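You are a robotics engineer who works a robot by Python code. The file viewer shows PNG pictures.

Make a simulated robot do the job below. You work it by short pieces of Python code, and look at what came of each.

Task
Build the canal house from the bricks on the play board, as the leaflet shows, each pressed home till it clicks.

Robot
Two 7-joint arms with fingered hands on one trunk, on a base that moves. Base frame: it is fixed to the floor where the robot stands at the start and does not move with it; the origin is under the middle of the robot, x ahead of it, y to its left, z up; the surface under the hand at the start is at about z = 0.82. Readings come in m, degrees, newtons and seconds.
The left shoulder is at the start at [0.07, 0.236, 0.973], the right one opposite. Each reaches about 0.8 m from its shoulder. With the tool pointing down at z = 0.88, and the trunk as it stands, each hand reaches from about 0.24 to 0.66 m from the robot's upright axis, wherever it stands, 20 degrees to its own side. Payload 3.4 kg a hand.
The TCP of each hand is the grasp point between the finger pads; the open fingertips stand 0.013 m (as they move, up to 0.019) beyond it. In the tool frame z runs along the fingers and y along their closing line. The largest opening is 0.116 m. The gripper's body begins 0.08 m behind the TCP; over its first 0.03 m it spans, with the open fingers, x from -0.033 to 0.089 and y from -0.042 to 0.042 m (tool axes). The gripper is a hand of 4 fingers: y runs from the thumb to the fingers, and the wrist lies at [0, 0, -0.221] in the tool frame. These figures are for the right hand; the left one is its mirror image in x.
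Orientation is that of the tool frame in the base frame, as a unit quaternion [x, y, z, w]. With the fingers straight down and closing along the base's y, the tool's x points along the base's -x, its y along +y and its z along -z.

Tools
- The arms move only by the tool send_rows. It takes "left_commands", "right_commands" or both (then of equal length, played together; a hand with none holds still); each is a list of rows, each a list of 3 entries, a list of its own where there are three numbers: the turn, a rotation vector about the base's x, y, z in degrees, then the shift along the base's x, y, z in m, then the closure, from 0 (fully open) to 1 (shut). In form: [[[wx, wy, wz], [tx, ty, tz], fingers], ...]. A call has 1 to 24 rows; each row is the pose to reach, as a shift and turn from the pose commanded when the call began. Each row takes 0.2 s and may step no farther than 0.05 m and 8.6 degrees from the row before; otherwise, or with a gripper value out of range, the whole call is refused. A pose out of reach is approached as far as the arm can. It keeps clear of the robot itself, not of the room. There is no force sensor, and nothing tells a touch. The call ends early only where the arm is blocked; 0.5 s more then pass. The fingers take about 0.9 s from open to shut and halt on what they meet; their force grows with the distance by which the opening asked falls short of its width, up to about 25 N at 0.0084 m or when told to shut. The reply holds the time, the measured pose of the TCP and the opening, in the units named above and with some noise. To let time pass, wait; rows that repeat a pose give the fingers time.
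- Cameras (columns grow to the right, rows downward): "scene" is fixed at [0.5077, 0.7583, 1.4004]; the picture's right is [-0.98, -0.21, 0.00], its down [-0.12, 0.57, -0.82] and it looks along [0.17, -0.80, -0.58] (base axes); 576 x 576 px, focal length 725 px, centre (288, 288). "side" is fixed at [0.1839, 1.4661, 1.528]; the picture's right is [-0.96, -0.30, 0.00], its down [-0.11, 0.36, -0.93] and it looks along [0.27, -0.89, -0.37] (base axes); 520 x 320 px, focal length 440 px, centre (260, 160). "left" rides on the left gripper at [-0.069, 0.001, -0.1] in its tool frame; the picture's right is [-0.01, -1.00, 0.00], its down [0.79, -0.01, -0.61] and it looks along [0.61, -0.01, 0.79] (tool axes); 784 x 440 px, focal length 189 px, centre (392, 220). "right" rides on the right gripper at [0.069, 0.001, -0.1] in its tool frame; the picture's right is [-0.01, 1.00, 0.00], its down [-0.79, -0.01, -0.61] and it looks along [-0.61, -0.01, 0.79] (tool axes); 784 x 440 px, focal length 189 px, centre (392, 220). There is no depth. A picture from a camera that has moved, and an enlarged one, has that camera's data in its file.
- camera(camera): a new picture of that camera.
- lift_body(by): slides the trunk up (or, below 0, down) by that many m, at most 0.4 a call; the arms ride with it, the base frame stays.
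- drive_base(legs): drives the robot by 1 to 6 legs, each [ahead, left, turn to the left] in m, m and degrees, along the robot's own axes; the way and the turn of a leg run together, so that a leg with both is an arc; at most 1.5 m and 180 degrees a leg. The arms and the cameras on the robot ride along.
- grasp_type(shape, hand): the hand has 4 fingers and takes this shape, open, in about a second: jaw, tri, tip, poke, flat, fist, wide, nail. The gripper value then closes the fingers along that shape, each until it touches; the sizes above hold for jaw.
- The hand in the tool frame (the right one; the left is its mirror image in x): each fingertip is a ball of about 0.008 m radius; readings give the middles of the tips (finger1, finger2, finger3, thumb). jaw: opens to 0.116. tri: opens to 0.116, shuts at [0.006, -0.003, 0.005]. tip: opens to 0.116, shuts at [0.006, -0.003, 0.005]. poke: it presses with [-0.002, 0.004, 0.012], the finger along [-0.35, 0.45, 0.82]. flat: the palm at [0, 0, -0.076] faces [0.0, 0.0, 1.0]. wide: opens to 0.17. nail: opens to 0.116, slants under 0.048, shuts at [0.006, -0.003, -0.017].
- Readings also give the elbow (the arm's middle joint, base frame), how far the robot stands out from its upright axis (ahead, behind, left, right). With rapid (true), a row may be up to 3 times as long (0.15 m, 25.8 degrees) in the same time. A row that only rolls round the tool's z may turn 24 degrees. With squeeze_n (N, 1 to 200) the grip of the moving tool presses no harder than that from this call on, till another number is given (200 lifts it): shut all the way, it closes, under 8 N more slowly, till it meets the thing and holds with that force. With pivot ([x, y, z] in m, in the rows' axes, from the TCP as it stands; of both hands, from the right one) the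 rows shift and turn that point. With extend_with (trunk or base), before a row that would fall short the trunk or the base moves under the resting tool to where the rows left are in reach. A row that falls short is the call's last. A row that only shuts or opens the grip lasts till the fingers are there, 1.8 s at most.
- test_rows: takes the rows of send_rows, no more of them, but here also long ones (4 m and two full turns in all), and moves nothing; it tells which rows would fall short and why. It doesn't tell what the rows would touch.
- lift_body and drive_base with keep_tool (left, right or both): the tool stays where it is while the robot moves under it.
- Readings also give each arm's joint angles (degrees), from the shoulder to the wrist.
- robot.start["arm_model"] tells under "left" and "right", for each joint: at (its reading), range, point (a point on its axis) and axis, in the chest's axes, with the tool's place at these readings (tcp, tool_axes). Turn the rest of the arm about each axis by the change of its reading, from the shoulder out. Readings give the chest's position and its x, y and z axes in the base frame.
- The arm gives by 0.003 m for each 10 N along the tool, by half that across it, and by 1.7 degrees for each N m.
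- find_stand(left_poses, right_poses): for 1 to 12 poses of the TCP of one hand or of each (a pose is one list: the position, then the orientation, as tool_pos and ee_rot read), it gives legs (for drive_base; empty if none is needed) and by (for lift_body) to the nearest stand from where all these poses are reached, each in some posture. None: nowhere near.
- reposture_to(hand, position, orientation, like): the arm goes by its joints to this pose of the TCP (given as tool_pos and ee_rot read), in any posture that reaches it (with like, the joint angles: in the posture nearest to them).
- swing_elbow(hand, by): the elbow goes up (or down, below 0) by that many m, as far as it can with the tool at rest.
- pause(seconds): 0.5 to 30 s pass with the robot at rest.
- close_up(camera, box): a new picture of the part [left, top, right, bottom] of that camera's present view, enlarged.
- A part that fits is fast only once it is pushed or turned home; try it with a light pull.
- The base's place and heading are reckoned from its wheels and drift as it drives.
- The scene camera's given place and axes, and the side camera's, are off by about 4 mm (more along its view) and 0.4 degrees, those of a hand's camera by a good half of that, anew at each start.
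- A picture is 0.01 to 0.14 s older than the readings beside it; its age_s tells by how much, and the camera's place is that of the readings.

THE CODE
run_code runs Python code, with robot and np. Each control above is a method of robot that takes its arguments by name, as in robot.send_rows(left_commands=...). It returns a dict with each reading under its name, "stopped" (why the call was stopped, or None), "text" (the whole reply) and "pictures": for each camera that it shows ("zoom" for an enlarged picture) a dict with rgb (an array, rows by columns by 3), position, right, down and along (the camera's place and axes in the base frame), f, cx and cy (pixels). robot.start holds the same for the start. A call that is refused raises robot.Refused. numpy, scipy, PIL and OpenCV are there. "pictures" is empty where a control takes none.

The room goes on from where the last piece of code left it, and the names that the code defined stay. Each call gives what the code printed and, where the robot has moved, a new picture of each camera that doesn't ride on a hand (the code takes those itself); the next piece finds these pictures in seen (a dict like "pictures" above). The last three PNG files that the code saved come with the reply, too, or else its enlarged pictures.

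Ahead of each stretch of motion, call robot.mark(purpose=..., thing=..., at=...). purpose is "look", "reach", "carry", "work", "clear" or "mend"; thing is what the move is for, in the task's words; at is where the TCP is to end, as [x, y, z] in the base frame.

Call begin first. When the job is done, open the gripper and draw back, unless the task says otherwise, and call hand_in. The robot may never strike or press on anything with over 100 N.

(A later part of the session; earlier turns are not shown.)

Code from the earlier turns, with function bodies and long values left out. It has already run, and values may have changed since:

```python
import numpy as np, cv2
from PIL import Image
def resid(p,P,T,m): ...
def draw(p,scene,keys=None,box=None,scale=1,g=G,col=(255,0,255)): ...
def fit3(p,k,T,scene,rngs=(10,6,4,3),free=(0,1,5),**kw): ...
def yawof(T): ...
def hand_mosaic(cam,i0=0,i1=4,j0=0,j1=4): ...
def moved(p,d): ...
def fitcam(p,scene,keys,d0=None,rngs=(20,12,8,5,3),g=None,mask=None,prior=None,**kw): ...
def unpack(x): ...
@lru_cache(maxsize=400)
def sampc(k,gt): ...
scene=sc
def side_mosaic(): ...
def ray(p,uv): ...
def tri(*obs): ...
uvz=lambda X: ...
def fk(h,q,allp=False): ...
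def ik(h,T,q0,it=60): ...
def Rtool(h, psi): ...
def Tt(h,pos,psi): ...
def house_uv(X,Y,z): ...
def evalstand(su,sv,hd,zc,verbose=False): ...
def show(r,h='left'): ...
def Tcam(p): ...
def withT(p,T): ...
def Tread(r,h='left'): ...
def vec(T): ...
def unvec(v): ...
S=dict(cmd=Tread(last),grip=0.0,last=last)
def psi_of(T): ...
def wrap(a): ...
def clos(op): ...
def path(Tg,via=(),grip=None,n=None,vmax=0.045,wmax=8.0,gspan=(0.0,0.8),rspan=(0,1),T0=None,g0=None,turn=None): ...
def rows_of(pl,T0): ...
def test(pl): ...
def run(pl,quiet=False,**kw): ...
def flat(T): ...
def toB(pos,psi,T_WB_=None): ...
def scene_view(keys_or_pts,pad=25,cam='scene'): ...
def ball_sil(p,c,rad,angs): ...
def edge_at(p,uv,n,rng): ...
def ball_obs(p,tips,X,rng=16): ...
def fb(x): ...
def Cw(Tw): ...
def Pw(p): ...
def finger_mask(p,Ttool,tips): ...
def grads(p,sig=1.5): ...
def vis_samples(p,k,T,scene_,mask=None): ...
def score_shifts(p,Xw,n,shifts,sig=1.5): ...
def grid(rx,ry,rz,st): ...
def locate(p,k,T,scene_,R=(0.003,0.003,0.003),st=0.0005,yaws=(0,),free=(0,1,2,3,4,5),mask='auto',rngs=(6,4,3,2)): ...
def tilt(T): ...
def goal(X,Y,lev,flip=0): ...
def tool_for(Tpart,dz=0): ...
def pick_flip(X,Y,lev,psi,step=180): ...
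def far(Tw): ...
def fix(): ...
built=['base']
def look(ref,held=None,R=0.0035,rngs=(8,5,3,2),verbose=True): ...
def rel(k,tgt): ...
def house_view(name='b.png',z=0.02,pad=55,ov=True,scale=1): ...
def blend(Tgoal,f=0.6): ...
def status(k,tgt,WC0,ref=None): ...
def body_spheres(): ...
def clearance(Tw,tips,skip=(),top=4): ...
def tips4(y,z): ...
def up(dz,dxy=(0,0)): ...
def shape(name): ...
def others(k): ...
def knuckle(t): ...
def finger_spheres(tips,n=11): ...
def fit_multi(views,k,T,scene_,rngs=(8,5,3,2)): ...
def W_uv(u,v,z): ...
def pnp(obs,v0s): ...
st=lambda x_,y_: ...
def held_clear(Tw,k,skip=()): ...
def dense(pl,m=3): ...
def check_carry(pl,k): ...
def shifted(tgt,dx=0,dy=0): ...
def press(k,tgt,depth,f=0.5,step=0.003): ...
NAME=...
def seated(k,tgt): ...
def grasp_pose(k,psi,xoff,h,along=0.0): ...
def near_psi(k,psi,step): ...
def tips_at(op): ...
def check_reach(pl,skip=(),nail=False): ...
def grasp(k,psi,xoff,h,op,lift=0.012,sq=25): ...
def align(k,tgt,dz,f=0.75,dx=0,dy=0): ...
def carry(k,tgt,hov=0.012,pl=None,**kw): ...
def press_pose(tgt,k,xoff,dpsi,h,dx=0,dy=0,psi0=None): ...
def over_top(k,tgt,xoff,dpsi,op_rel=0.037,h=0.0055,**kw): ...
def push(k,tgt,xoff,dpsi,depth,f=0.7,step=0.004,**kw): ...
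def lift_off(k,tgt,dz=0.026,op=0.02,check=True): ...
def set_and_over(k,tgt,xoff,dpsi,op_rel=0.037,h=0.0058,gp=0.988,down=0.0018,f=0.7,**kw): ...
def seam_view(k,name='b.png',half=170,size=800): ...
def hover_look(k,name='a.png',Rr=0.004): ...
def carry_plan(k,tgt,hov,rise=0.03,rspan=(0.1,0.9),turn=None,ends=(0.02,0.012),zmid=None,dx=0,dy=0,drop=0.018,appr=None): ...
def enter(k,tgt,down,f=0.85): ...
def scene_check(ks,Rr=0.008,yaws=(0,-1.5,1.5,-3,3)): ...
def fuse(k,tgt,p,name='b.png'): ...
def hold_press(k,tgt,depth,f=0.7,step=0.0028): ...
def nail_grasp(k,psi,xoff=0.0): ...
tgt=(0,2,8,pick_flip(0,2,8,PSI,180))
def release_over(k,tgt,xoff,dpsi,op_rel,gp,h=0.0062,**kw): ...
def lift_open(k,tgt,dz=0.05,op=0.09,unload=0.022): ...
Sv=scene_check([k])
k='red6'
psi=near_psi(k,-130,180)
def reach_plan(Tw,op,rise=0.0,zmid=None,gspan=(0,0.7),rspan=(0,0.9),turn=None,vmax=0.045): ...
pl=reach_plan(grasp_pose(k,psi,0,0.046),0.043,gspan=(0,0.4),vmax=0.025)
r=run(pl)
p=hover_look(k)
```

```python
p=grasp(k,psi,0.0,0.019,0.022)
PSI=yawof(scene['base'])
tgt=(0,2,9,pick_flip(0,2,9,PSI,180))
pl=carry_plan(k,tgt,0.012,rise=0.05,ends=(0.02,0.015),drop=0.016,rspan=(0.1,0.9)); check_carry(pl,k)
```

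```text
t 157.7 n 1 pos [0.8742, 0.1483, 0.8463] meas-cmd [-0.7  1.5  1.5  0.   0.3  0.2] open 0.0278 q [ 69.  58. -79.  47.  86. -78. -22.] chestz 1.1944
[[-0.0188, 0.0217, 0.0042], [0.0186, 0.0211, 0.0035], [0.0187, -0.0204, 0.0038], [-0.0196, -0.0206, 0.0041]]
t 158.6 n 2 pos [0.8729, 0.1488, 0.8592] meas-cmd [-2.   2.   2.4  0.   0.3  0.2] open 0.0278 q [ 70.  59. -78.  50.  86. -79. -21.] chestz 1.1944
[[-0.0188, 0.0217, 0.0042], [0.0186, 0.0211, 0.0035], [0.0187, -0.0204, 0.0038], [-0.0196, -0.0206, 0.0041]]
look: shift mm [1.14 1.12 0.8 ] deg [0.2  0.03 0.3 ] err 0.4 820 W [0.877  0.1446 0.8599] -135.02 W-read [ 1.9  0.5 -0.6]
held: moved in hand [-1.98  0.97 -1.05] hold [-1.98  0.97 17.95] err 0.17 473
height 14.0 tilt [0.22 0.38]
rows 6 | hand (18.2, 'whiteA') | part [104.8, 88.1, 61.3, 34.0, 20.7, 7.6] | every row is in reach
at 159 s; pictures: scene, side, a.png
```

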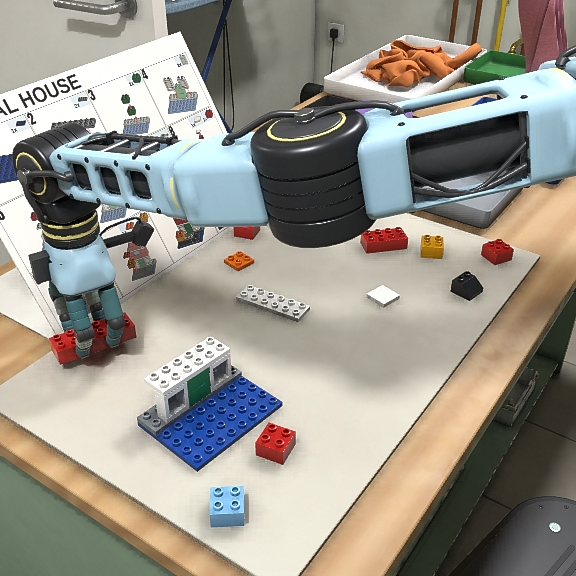

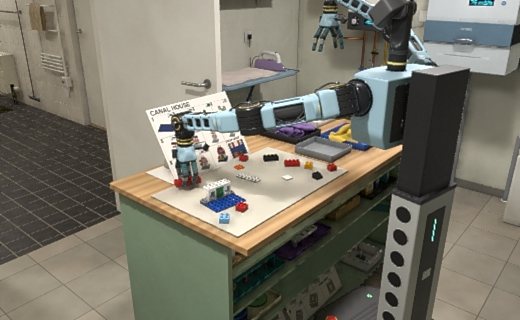

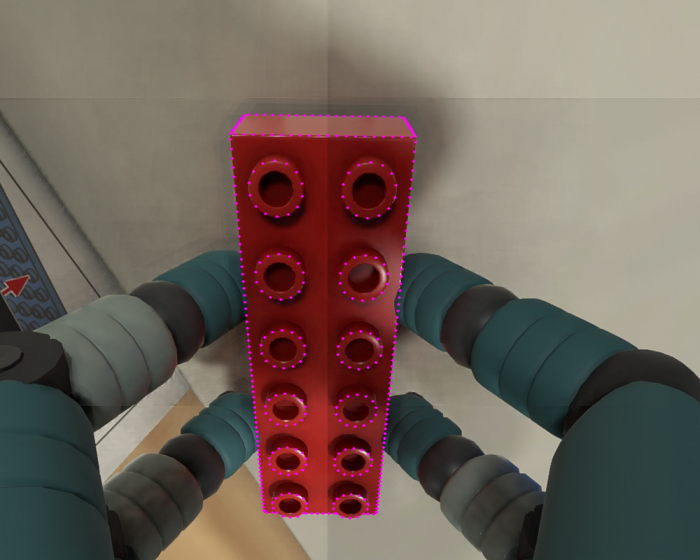

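```python
def carry_plan(k,tgt,hov,rise=0.03,rspan=(0.1,0.9),turn=None,ends=(0.02,0.012),zmid=None,dx=0,dy=0,drop=0.018,appr=None,vmax=0.036):
    Tg=far(tool_for(shifted(tgt,dx,dy),hov)); c=S['cmd'][:3,3]; e=Tg[:3,3]; d=(e-c)*[1,1,0]; d/=np.linalg.norm(d)
    a=c+d*ends[0]+[0,0,rise]; b=e-d*ends[1]+[0,0,drop]
    if appr is not None: b=e+scene['base'][:3,:3]@np.array(appr)
    m=(a+b)/2; m[2]=max(a[2],b[2])+0.008 if zmid is None else zmid
    return path(Tg,via=[a,m,b],rspan=rspan,turn=turn,vmax=vmax)
pl=carry_plan(k,tgt,0.012,rise=0.05,ends=(0.02,0.015),drop=0.016,vmax=0.03); check_carry(pl,k)
p=carry(k,tgt,pl=pl)
p=align(k,tgt,0.0056,f=0.65); fuse(k,tgt,p)
```

```text
rows 9 | hand (18.2, 'whiteA') | part [106.4, 101.5, 88.1, 70.2, 52.2, 34.0, 25.6, 14.1, 7.6] | every row is in reach
t 160.8 n 9 pos [0.7317, 0.2024, 0.9134] meas-cmd [-0.5  0.   0.9 -0.1 -0.1  0.1] open 0.0278 q [ 66.  98. -78. 104.  90. -77.  12.] chestz 1.1918
look: shift mm [ 0.25 -0.35 -2.02] deg [ 0.05 -0.13 -0.36] err 0.33 954 W [0.7352 0.2    0.9135] -119.62 W-read [ 0.8  1.1 -1.3]
held: moved in hand [ 0.05  0.   -0.05] hold [-1.92  0.97 17.9 ] err 0.24 474
rel [ 0.97  1.14 10.06  0.07 -0.06  0.07]
rel [ 0.61 -0.34  6.88  0.07 -0.15  0.07] hold [-1.9  1.  17.9]
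fused rel [ 0.68 -0.27  7.05  0.17 -0.14  0.01] 0.33 [253, 470] base in scene view [-0.  0.  0.]
at 161 s; pictures: scene, side, a.png, b.png
```

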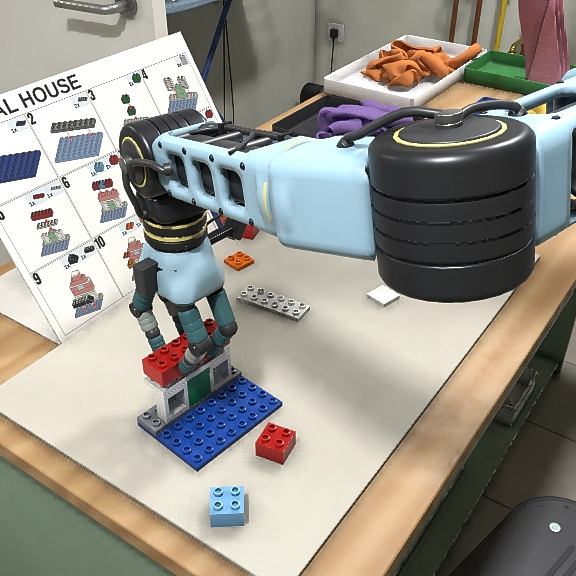

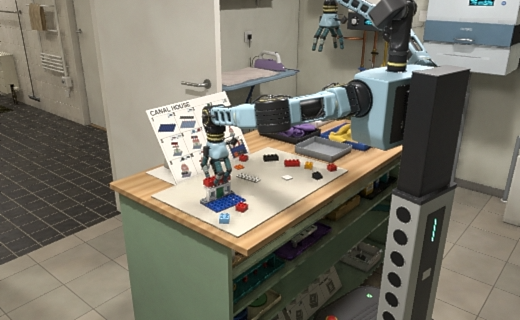

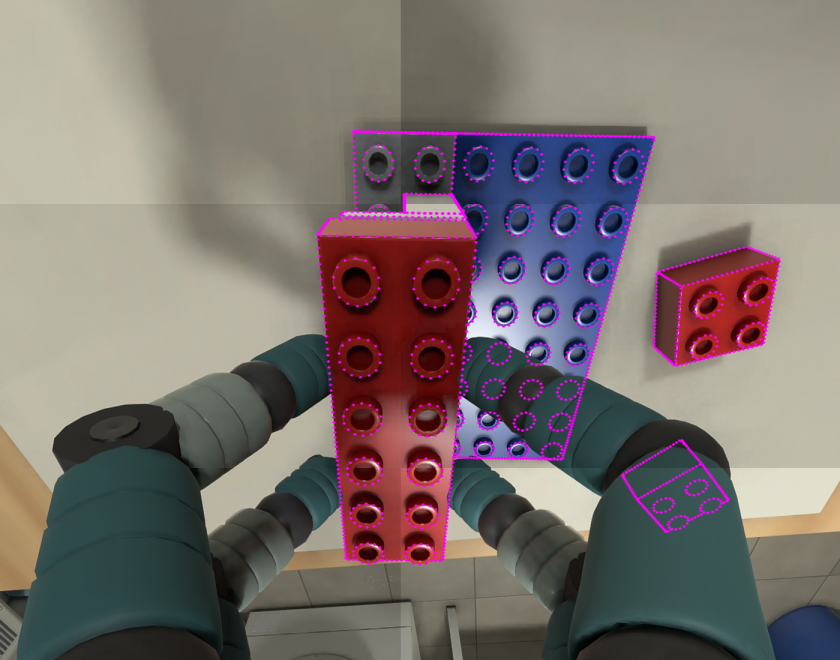

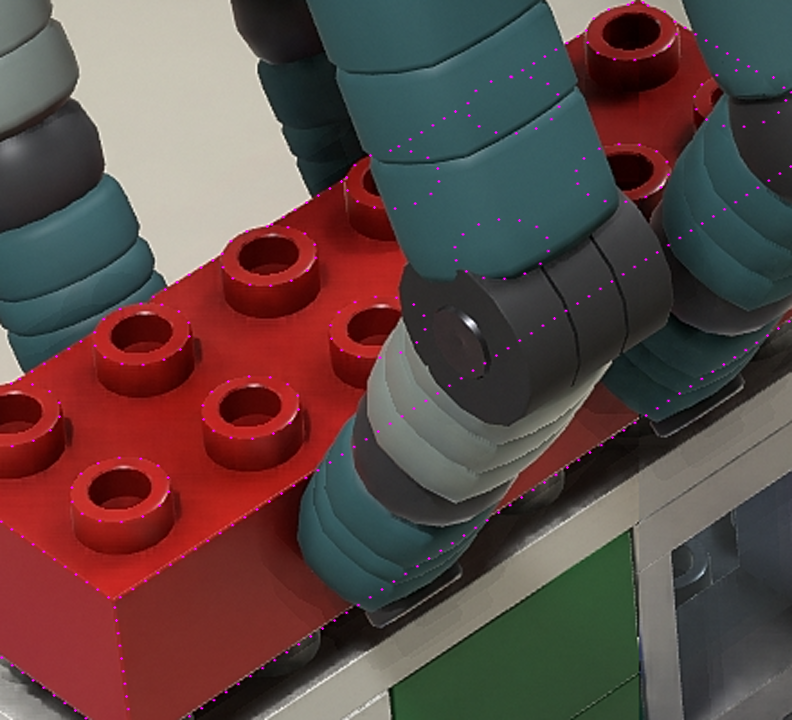

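```python
import inspect
p=hold_press(k,tgt,0.012)
fuse(k,tgt,p)
Image.fromarray(draw(p,scene,box=[1100,300,2100,1100],scale=0.7)).save('a.png')
```

```text
rel [-0.36 -0.94  3.88  0.13 -0.02  0.11] give [-1.   0.7 13.9] hold [-1.7  1.3 15.7] tips [[-0.0186, 0.0218, 0.0042], [0.0186, 0.0211, 0.0035], [0.0189, -0.0191, 0.0036], [-0.0181, -0.0185, 0.0024]]
fused rel [-0.26 -0.87  4.11  0.22 -0.03  0.05] 0.38 [246, 450] base in scene view [ 0.04 -0.01 -0.02]
at 163 s; pictures: scene, side, b.png, a.png
```

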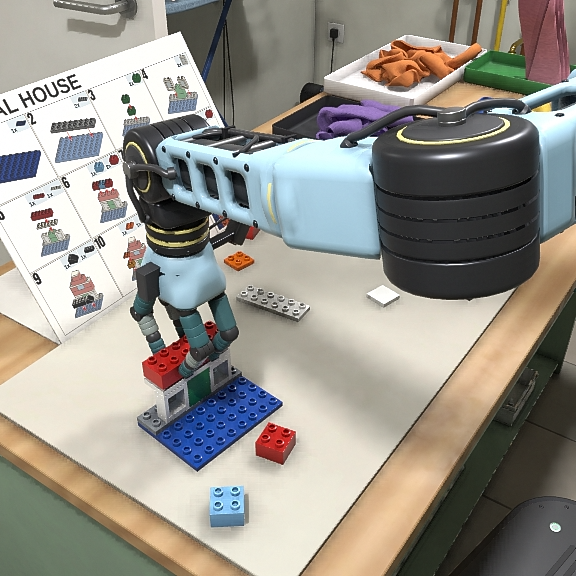

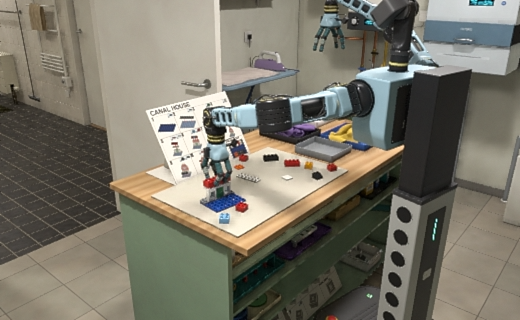

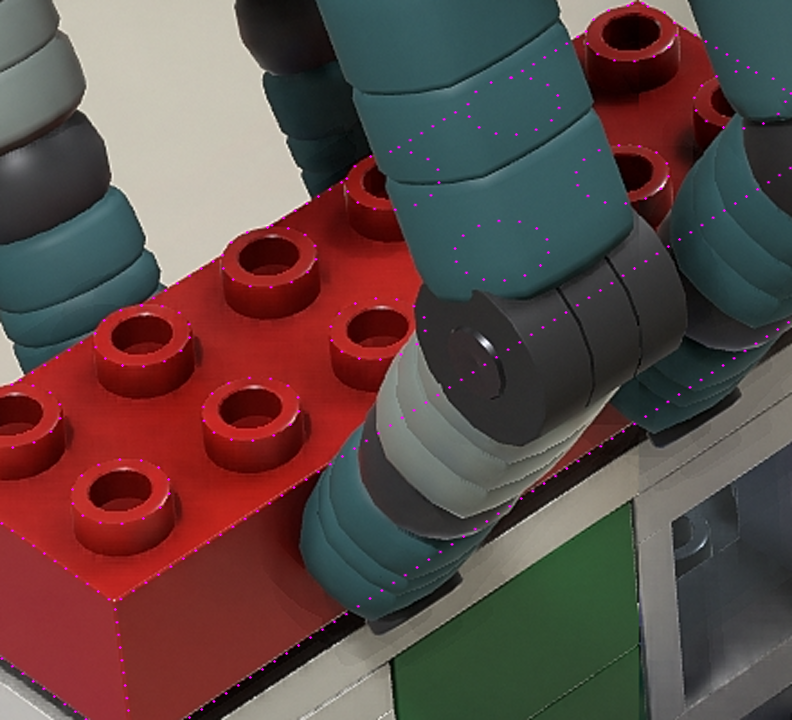

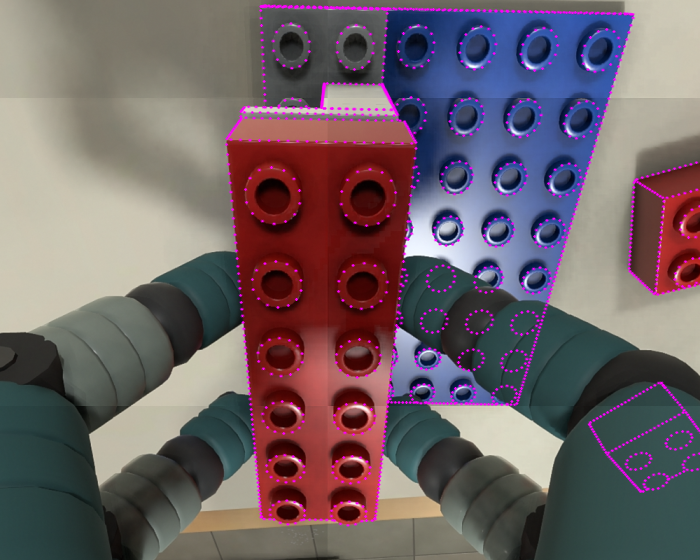

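```python
robot.mark(purpose='mend',thing=NAME[k],at=[float(v) for v in S['cmd'][:3,3]+[0,0,0.0145]])
d=scene['base'][:3,:3]@np.array([0.0002,0.0008,0])
g=S['grip']
pl=[(up(0.006),g),(up(0.0115),g),(up(0.0146,d[:2]),g)]
S['WC']=S['WCfree']
run(pl)
p=look(built,held=k); print(rel(k,tgt)); fuse(k,tgt,p)
```

```text
t 164.5 n 3 pos [0.7292, 0.2041, 0.9059] meas-cmd [-3.7  1.1  2.3  0.3  0.   0.2] open 0.03 q [ 65.  97. -78. 104.  89. -76.  12.] chestz 1.1914
look: shift mm [ 2.25  0.34 -1.91] deg [ 0.2  -0.12 -0.07] err 0.34 926 W [0.7345 0.2012 0.9057] -119.69 W-read [ 2.5  0.7 -1.6]
held: moved in hand [-0.01 -0.11  1.26] hold [-1.82  1.22 16.75] err 0.23 461
[ 0.06  0.02  3.4  -0.47 -0.02 -0.  ]
fused rel [ 0.06  0.17  3.54 -0.45  0.04 -0.22] 0.48 [246, 450] base in scene view [0.41 0.38 0.08]
at 165 s; pictures: scene, side, b.png
```

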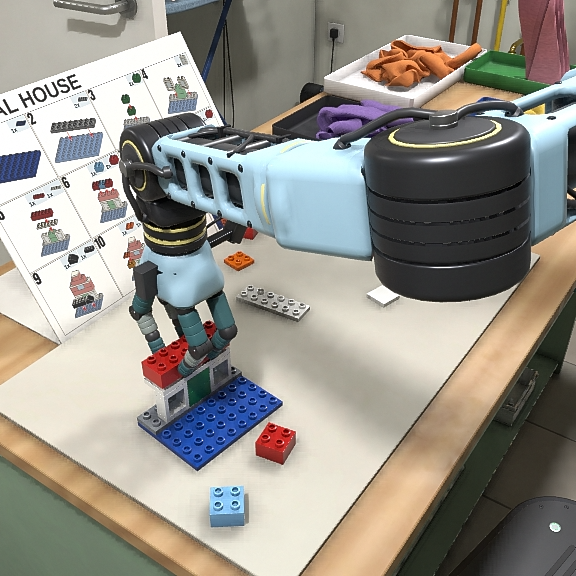

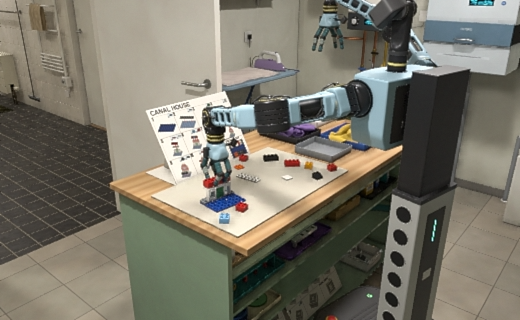

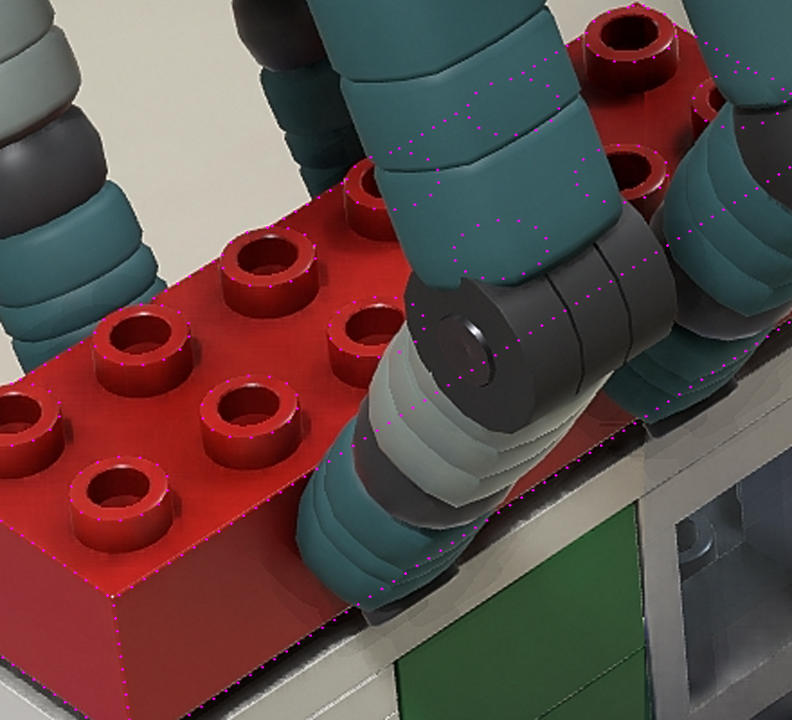

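```python
p=hold_press(k,tgt,0.013,f=0.0,step=0.0035)
fuse(k,tgt,p)
```

```text
rel [ 0.05 -0.01 -0.14 -0.31 -0.02  0.01] give [-0.1 -0.1 11.9] hold [-1.8  1.2 15.6] tips [[-0.0186, 0.0218, 0.0042], [0.0186, 0.0211, 0.0035], [0.0189, -0.0191, 0.0036], [-0.0181, -0.0185, 0.0024]]
fused rel [ 0.13  0.06  0.05 -0.25 -0.02 -0.07] 0.4 [247, 451] base in scene view [0.22 0.05 0.05]
at 166 s; pictures: scene, side, b.png
```

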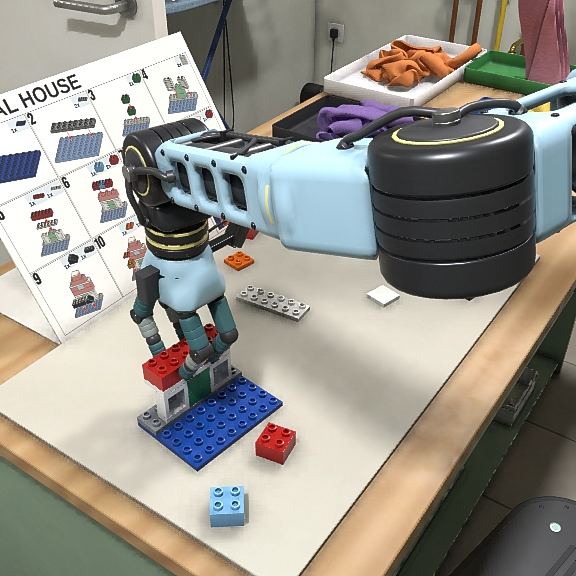

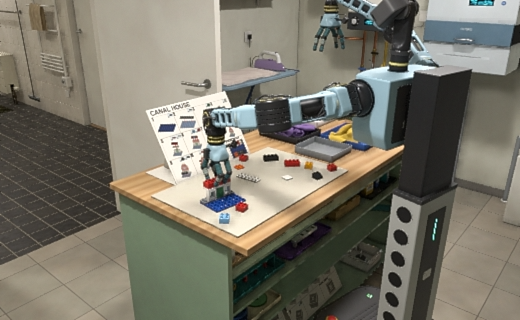

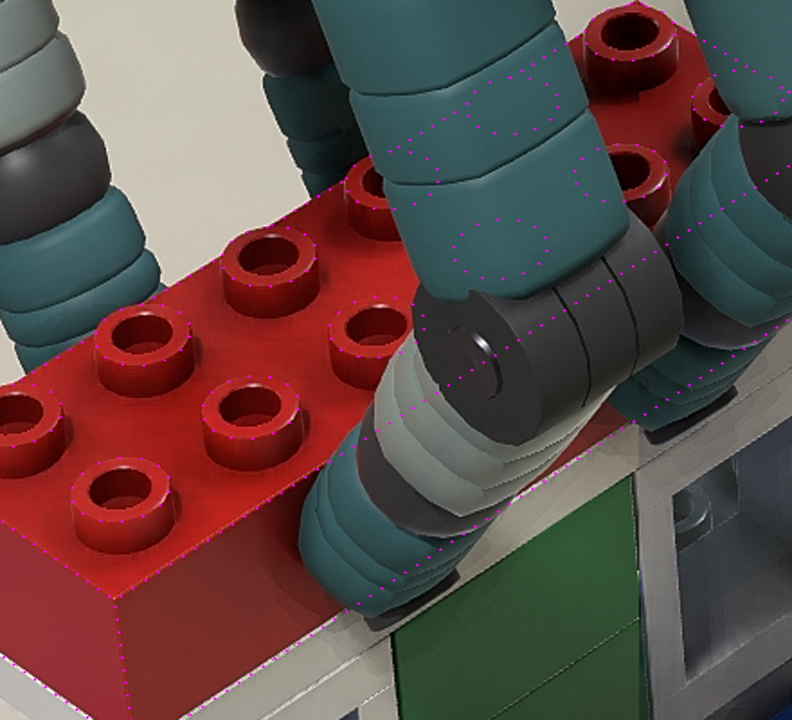

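```python
seated(k,tgt)
for q in others(None): print(q,uvz(scene[q][:3,3]).round(3),scene[q][:3,3].round(3),round(yawof(scene[q]),1))
for q in ['lblue','redA']:
  for ps in (-200,-120,-30):
    psi=near_psi(q,ps,90)
    for xo in (-0.019,0.019):
        print(q,round(psi),xo,clearance(grasp_pose(q,psi,xo,0.019),tips_at(0.042),skip=[q],top=2))
```

```text
whiteB [0.636 0.262 0.828] [0.688 0.001 0.828] 162.2
redA [0.486 0.467 0.828] [0.627 0.248 0.828] -102.4
lblue [0.478 0.558 0.828] [0.654 0.335 0.828] -164.3
redB [0.777 0.133 0.828] [ 0.769 -0.171  0.828] -97.0
black4 [0.691 0.056 0.828] [ 0.66  -0.21   0.828] -150.5
orange [0.735 0.207 0.828] [ 0.759 -0.087  0.828] -124.1
tile [0.523 0.165 0.828] [ 0.546 -0.046  0.828] -126.6
red4 [0.586 0.046 0.828] [ 0.56  -0.18   0.828] -155.6
yellow [0.519 0.023 0.828] [ 0.489 -0.176  0.828] -176.0
redC [ 0.435 -0.019  0.828] [ 0.395 -0.183  0.828] -140.9
slope [0.436 0.087 0.828] [ 0.436 -0.085  0.828] 146.5
lblue -164 -0.019 [(16.3, 'base'), (36.1, 'redA')]
lblue -164 0.019 [(18.7, 'redA'), (29.8, 'base')]
lblue -164 -0.019 [(16.3, 'base'), (36.1, 'redA')]
lblue -164 0.019 [(18.7, 'redA'), (29.8, 'base')]
lblue -74 -0.019 [(44.1, 'base'), (50.7, 'redA')]
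lblue -74 0.019 [(7.7, 'base'), (17.6, 'redA')]
redA -192 -0.019 [(-0.4, 'base'), (25.9, 'lblue')]
redA -192 0.019 [(22.5, 'base'), (25.9, 'lblue')]
redA -102 -0.019 [(5.1, 'base'), (33.3, 'lblue')]
redA -102 0.019 [(-0.4, 'base'), (32.8, 'red6')]
redA -12 -0.019 [(22.5, 'base'), (25.9, 'lblue')]
redA -12 0.019 [(-0.4, 'base'), (25.9, 'lblue')]
at 166 s; pictures: none, as the robot has not moved
```

```python
def leave(unload,op0,dz):
    """rows: take the load off, open a little, rise"""
    g=S['grip']
    return [(up(unload*0.5),g),(up(unload),g),(up(unload),clos(op0)),(up(unload+dz*0.45),clos(op0)),(up(unload+dz),clos(op0))]
def reach_from(T0,g0,Tw,op,**kw):
    c,g=S['cmd'],S['grip']; S['cmd'],S['grip']=T0,g0
    try: return reach_plan(Tw,op,**kw)
    finally: S['cmd'],S['grip']=c,g
S['cmd0']=S['cmd'].copy(); S['W0']=S['WCfree']@S['cmd']
pl0=leave(0.012,0.043,0.024)
k='lblue'; psi=near_psi(k,-164,90); Tw=grasp_pose(k,psi,-0.019,0.046)
pl1=reach_from(*pl0[-1],Tw,0.043,rise=0.006,zmid=pl0[-1][0][2,3]+0.002)
gs=[clearance(S['WC']@T,tips_at(0.043),top=1)[0] for T,g in pl0[-1:]+pl1]; print(gs); print(test(pl0+pl1).split('\n')[0])
```

```text
[(11.9, 'red6'), (13.1, 'red6'), (12.8, 'red6'), (11.1, 'red6'), (16.8, 'red6'), (29.5, 'red6'), (33.8, 'lblue'), (20.4, 'lblue'), (17.4, 'lblue')]
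every row is in reach
at 166 s; pictures: scene, side
```

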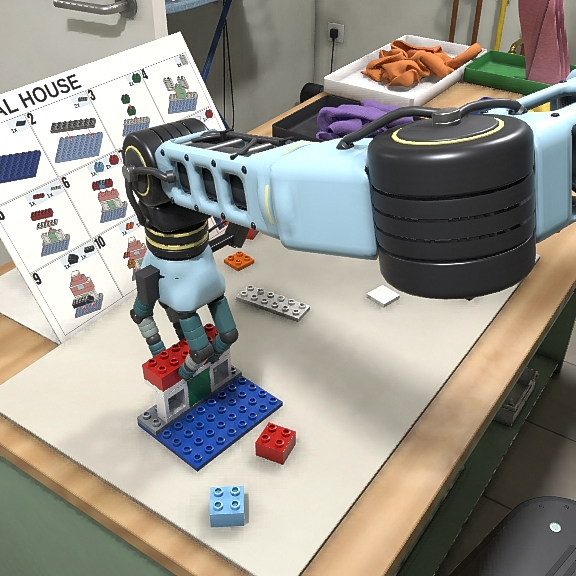

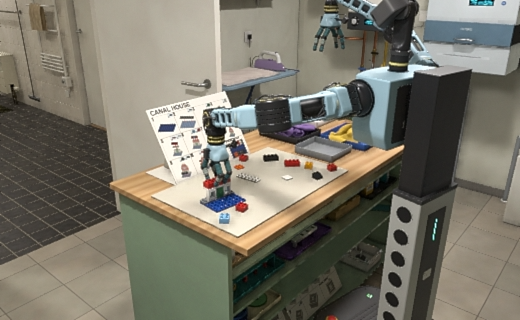

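```python
robot.mark(purpose='clear',thing=NAME['red6'],at=[float(v) for v in pl0[-1][0][:3,3]])
run(pl0,quiet=True)
robot.mark(purpose='reach',thing=NAME[k],at=[float(v) for v in pl1[-1][0][:3,3]-[0,0,0.027]])
run(pl1)
Sv=scene_check(['red6','whiteA'])
p=hover_look(k)
```

```text
t 170.0 n 8 pos [0.6674, 0.3431, 0.8747] meas-cmd [-1.8  1.3  2.9 -0.2  0.1  0.1] open 0.0437 q [ 69. 118. -95. 105.  94. -64. -54.] chestz 1.1905
base moved [0.32 0.12 0.05] 0.21 380
  red6 height over seat mm 0.25 err 0.34 192
  whiteA height over seat mm 4.17 err 0.48 60
look: shift mm [ 0.47 -0.23  1.04] deg [-0.27  0.25  0.08] err 0.34 1837 W [0.6719 0.3399 0.8743] -164.16 W-read [ 0.6 -0.3 -2. ]
lblue moved [ 0.12  0.19 -0.03] err 0.23 235 in tool [-18.7  -0.7  46.4]
at 170 s; pictures: scene, side, a.png
```

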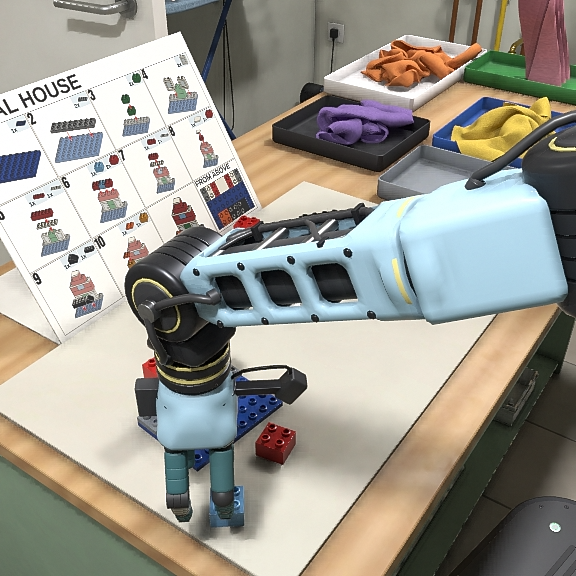

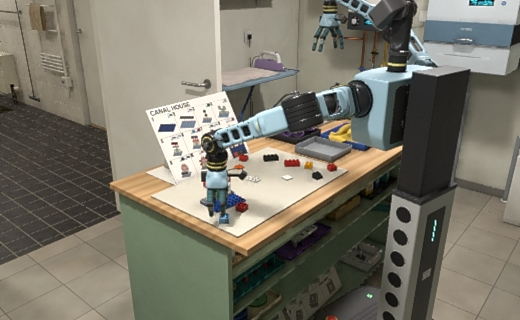

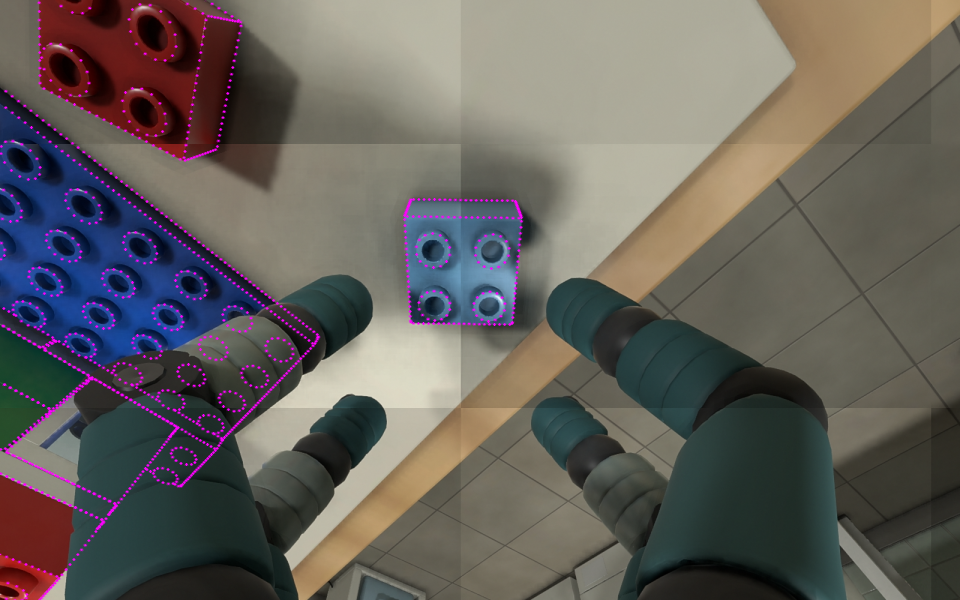

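```python
p=grasp(k,psi,-0.019,0.019,0.022)
PSI=yawof(scene['base'])
tgt=(0,2,12,pick_flip(0,2,12,PSI,90)); print(tgt)
pl=carry_plan(k,tgt,0.012,rise=0.05,ends=(0.012,0.02),drop=0.012); check_carry(pl,k)
```

```text
t 172.5 n 1 pos [0.6656, 0.3432, 0.8455] meas-cmd [-3.6  0.8  1.1  0.1 -0.1  0.1] open 0.0253 q [ 67. 115. -99. 104.  93. -59. -53.] chestz 1.1905
[[-0.0193, 0.0198, 0.0038], [0.019, 0.0058, 0.0004], [0.0186, -0.0063, -0.0002], [-0.0179, -0.0213, 0.003]]
t 173.5 n 2 pos [0.6655, 0.3432, 0.8574] meas-cmd [-3.7  0.8  1.   0.1 -0.1 -0. ] open 0.0244 q [ 67. 116. -97. 104.  93. -61. -54.] chestz 1.1905
[[-0.0193, 0.0208, 0.004], [0.0192, 0.0076, 0.0016], [0.019, -0.008, 0.0017], [-0.019, -0.022, 0.0043]]
look: shift mm [-0.49 -0.08 -2.1 ] deg [ 0.18 -0.06 -0.19] err 0.38 1842 W [0.6716 0.3404 0.857 ] -164.53 W-read [ 2.2  0.1 -2. ]
held: moved in hand [ 0.62 -0.42 -0.51] hold [-18.38  -0.42  18.49] err 0.22 211
height 10.5 tilt [0.13 0.34]
(0, 2, 12, 0)
rows 9 | hand (19.1, 'red6') | part [39.6, 45.1, 59.2, 69.4, 51.7, 31.9, 21.7, 13.0, 8.1] | every row is in reach
at 173 s; pictures: scene, side, a.png
```

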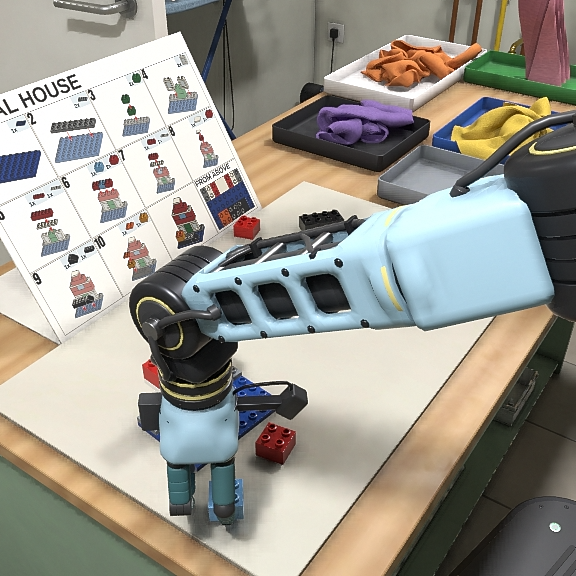

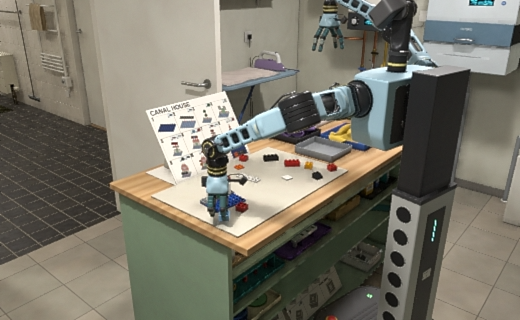

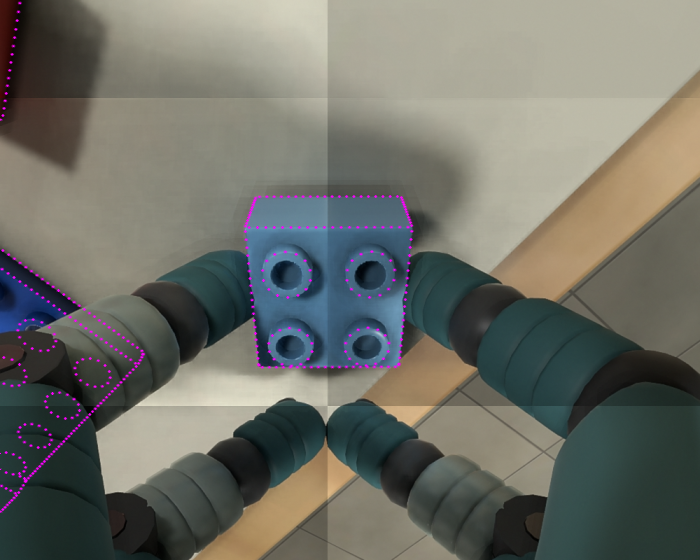

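```python
p=carry(k,tgt,pl=pl)
p=align(k,tgt,0.0056); fuse(k,tgt,p)
```

```text
t 175.9 n 9 pos [0.7403, 0.217, 0.9356] meas-cmd [-2.7 -0.   0.8 -0.1 -0.   0.1] open 0.0244 q [ 67.  98. -76. 101.  91. -81.   8.] chestz 1.1907
look: shift mm [ 0.59 -0.34 -0.7 ] deg [-0.15 -0.05  0.18] err 0.39 1189 W [0.7447 0.214  0.9348] -120.48 W-read [ 1.6  0.6 -2.2]
held: moved in hand [ 0.07 -0.03 -0.  ] hold [-18.31  -0.45  18.49] err 0.27 211
rel [ 0.14  0.6  11.51  0.28 -0.27  0.06]
rel [-0.92 -0.51  6.56 -0.    0.09  0.  ] hold [-18.3  -0.4  18.5]
fused rel [-0.81 -0.53  6.78 -0.07  0.11 -0.04] 0.23 [48, 209] base in scene view [-0.07 -0.04  0.  ]
at 177 s; pictures: scene, side, a.png, b.png
```

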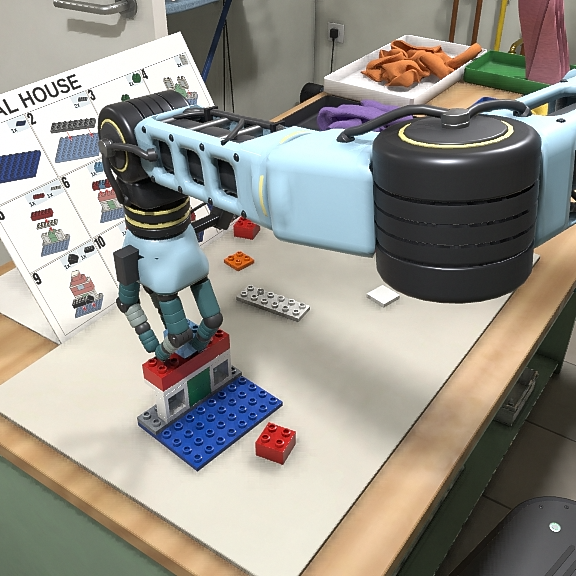

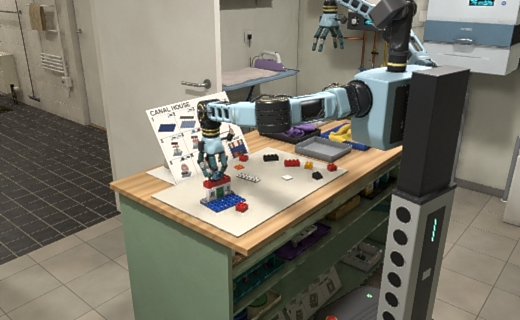

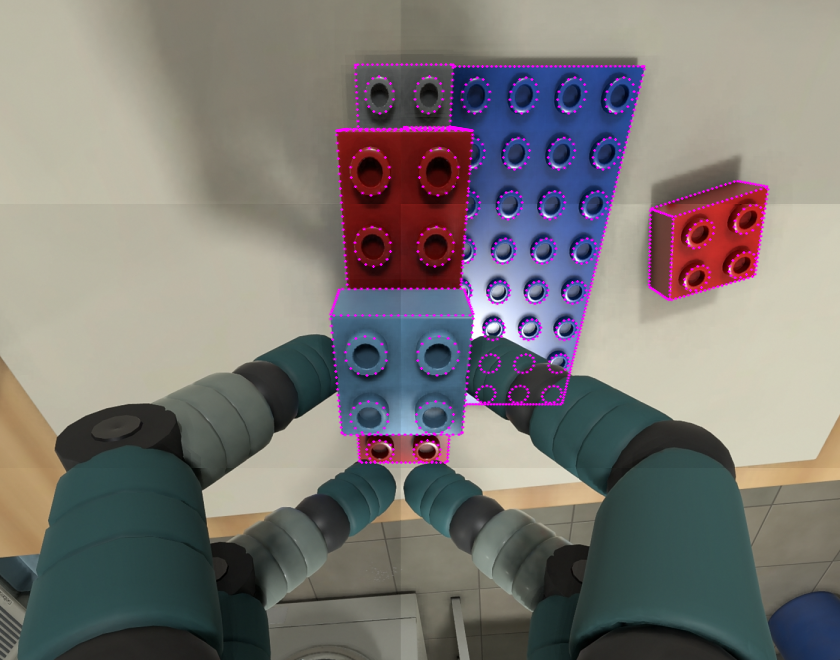

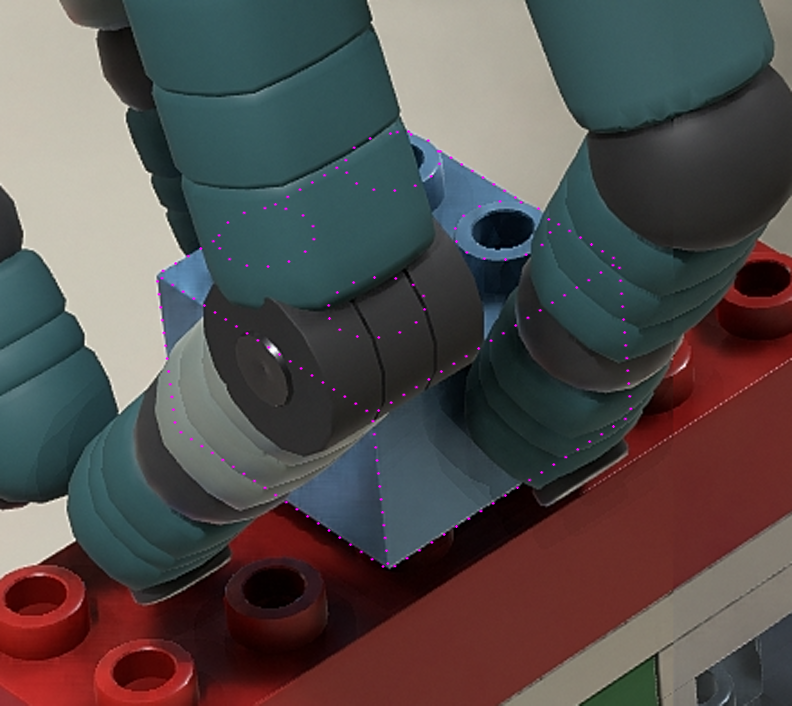

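```python
p=enter(k,tgt,0.0024,f=0.75); fuse(k,tgt,p)
```

```text
rel [-0.06  0.1   3.68  0.07 -0.96  0.02] give [ 0.4 -0.1  1.3] hold [-18.6  -0.6  18.3] tips [[-0.0193, 0.0208, 0.004], [0.0192, 0.0088, 0.0018], [0.0188, -0.0087, 0.0012], [-0.019, -0.022, 0.0043]]
fused rel [ 0.02  0.06  3.85 -0.06 -0.96  0.04] 0.28 [47, 207] base in scene view [0.04 0.15 0.03]
at 178 s; pictures: scene, side, b.png
```

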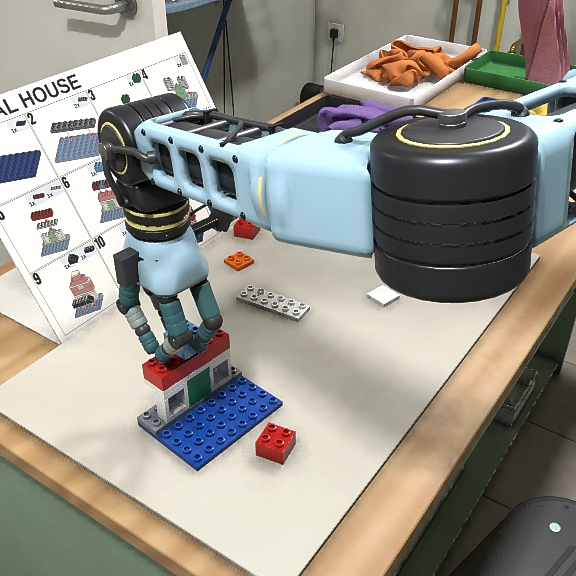

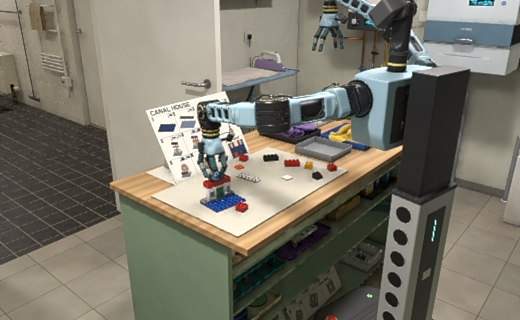

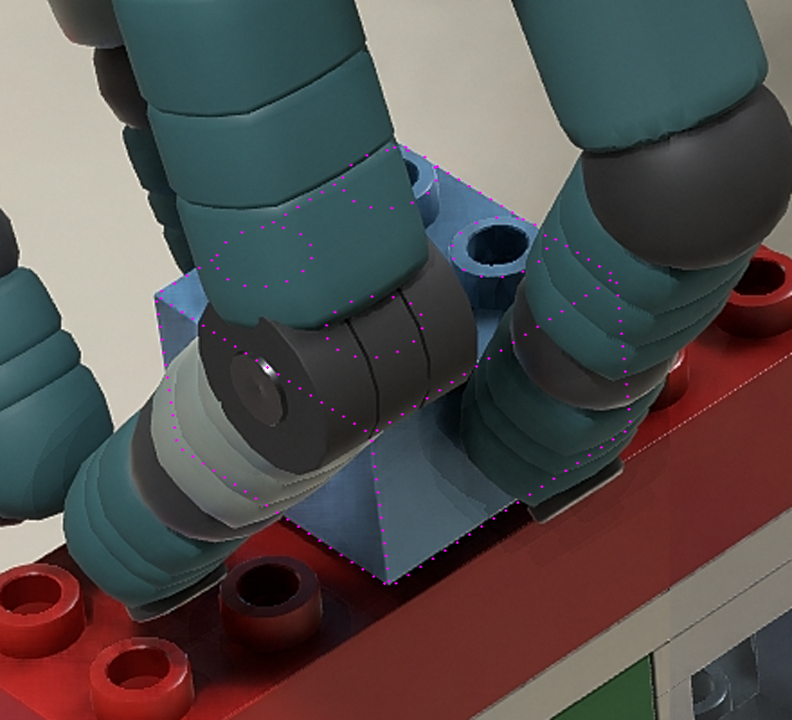

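```python
p=release_over(k,tgt,-0.019,25,0.037,0.988)
v=rel(k,tgt)
if abs(v[0])<0.7 and abs(v[1])<0.7 and abs(v[5])<2:
    p=push(k,tgt,-0.019,25,0.013,f=0.6,step=0.0035)
```

```text
t 180.7 n 7 pos [0.7322, 0.2195, 0.9488] meas-cmd [-2.5 -0.1  0.1  0.1 -0.   0.2] open 0.0006 q [ 67. 100. -73. 103.  92. -83.  33.] chestz 1.1914
[[-0.019, 0.0077, 0.0049], [0.0191, 0.0092, 0.0058], [0.0193, -0.0093, 0.0051], [-0.0183, -0.0093, 0.005]]
rel [ 0.05  0.02  3.63  0.11 -1.26  0.05] 0.17 151 tool off [ 0.5 -0.4  0.3]
t 182.2 n 6 pos [0.7309, 0.2204, 0.9385] meas-cmd [-3.5  0.5  9.3 -0.5 -0.6  0.2] open 0.0002 q [ 66. 100. -74. 103.  92. -80.  33.] chestz 1.1908
rel [ 0.09 -0.02  0.11 -0.27 -0.01 -0.17] 0.18 140 give [-1.5 -0.7  8.8] TCP over stud tops 11.0 [[-0.0194, 0.0056, 0.0037], [0.0192, 0.0047, 0.0041], [0.0196, -0.0038, 0.0033], [-0.019, -0.0041, 0.0024]]
at 182 s; pictures: scene, side, a.png
```

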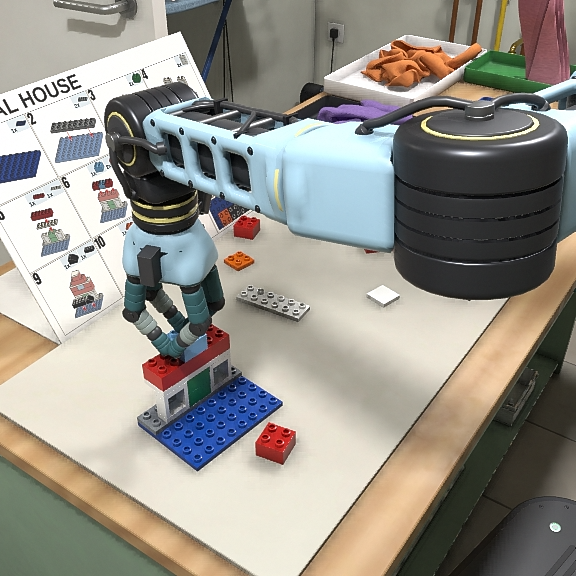

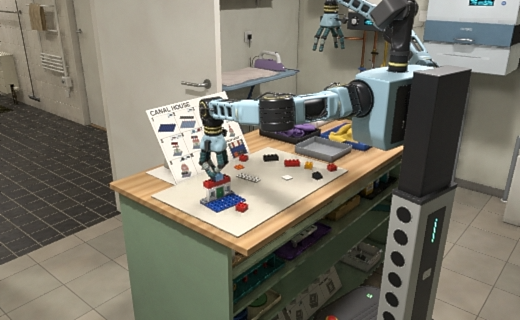

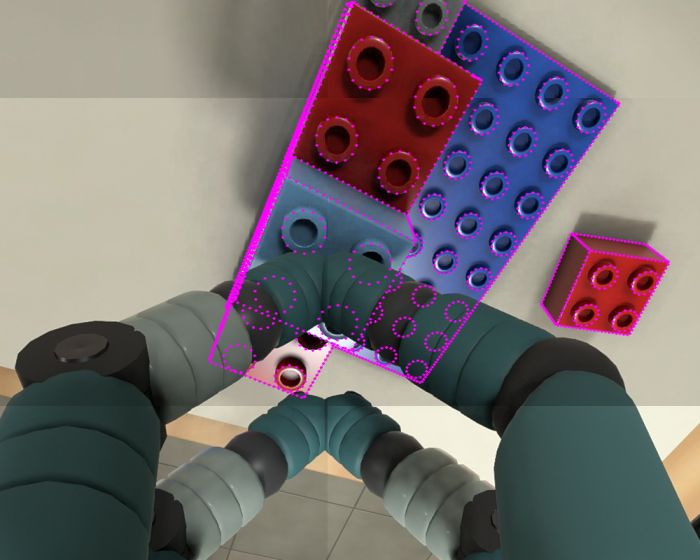

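```python
p=lift_off(k,tgt)
k='redA'; psi=near_psi(k,-102,90); Tw=grasp_pose(k,psi,-0.019,0.046)
pl=reach_plan(Tw,0.040,rise=0.004,zmid=S['cmd'][2,3]-0.004); check_reach(pl)
print([clearance(S['WC']@T,tips_at(0.116*(1-g)),top=1)[0] for T,g in pl])
print(clearance(grasp_pose(k,psi,-0.019,0.0198),tips_at(0.040),skip=[k]))
```

```text
base moved [-0.07 -0.   -0.01] 0.21 1220
  lblue height over seat mm 0.39 err 0.34 143
hand camera: rel [ 0.15  0.03  0.51 -0.23 -0.11 -0.14] 0.27 217
rows 5 | hand (16.5, 'redA') at 4 | every row is in reach
[(23.5, 'lblue'), (21.4, 'lblue'), (22.7, 'lblue'), (25.4, 'redA'), (16.5, 'redA')]
[(6.4, 'base'), (44.6, 'red6'), (44.8, 'whiteA'), (45.6, 'greenB')]
at 183 s; pictures: scene, side, b.png
```

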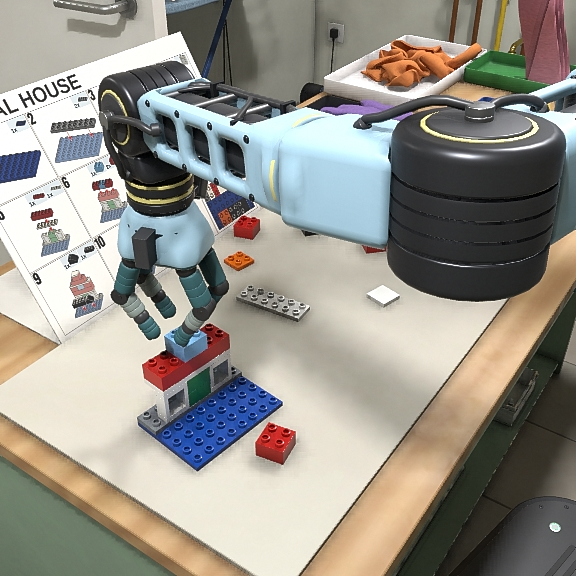

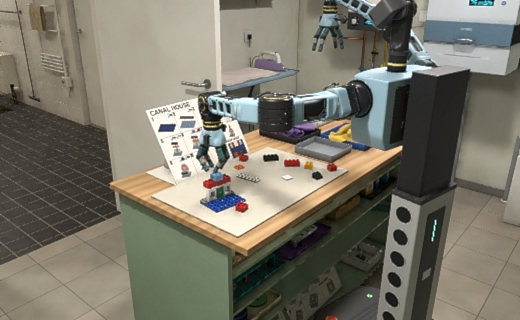

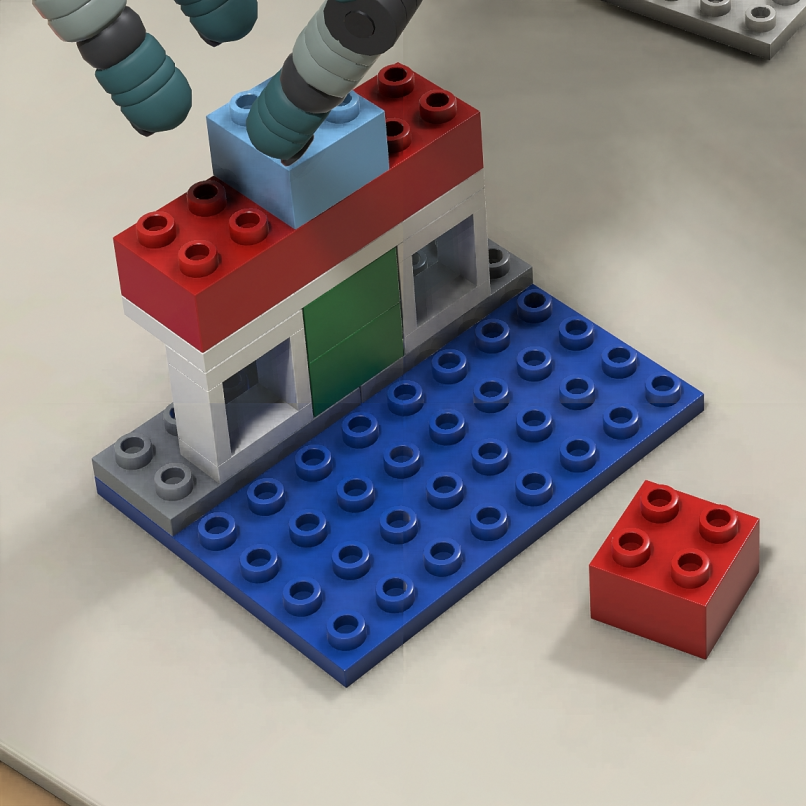

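```python
seam_view('lblue',half=200)
robot.mark(purpose='reach',thing=NAME[k],at=[float(v) for v in pl[-1][0][:3,3]-[0,0,0.027]])
run(pl)
p=hover_look(k)
print(clearance(grasp_pose(k,near_psi(k,psi,90),-0.019,0.0198),tips_at(0.040),skip=[k]))
```

```text
t 184.9 n 5 pos [0.6254, 0.2687, 0.876] meas-cmd [-2.1  0.   3.6  0.1 -0.2 -0.1] open 0.0389 q [ 65. 120. -92. 122.  87. -63.  25.] chestz 1.1887
look: shift mm [ 0.9  0.6 -2.6] deg [ 0.14 -0.24 -0.26] err 0.31 1738 W [0.6303 0.2669 0.8752] -102.62 W-read [ 1.6  0.8 -2.4]
redA moved [0.08 0.06 0.07] err 0.44 237 in tool [-19.3   0.4  47.2]
[(6.3, 'base'), (44.6, 'red6'), (44.7, 'whiteA'), (45.6, 'greenB')]
at 185 s; pictures: scene, side, b.png, a.png
```

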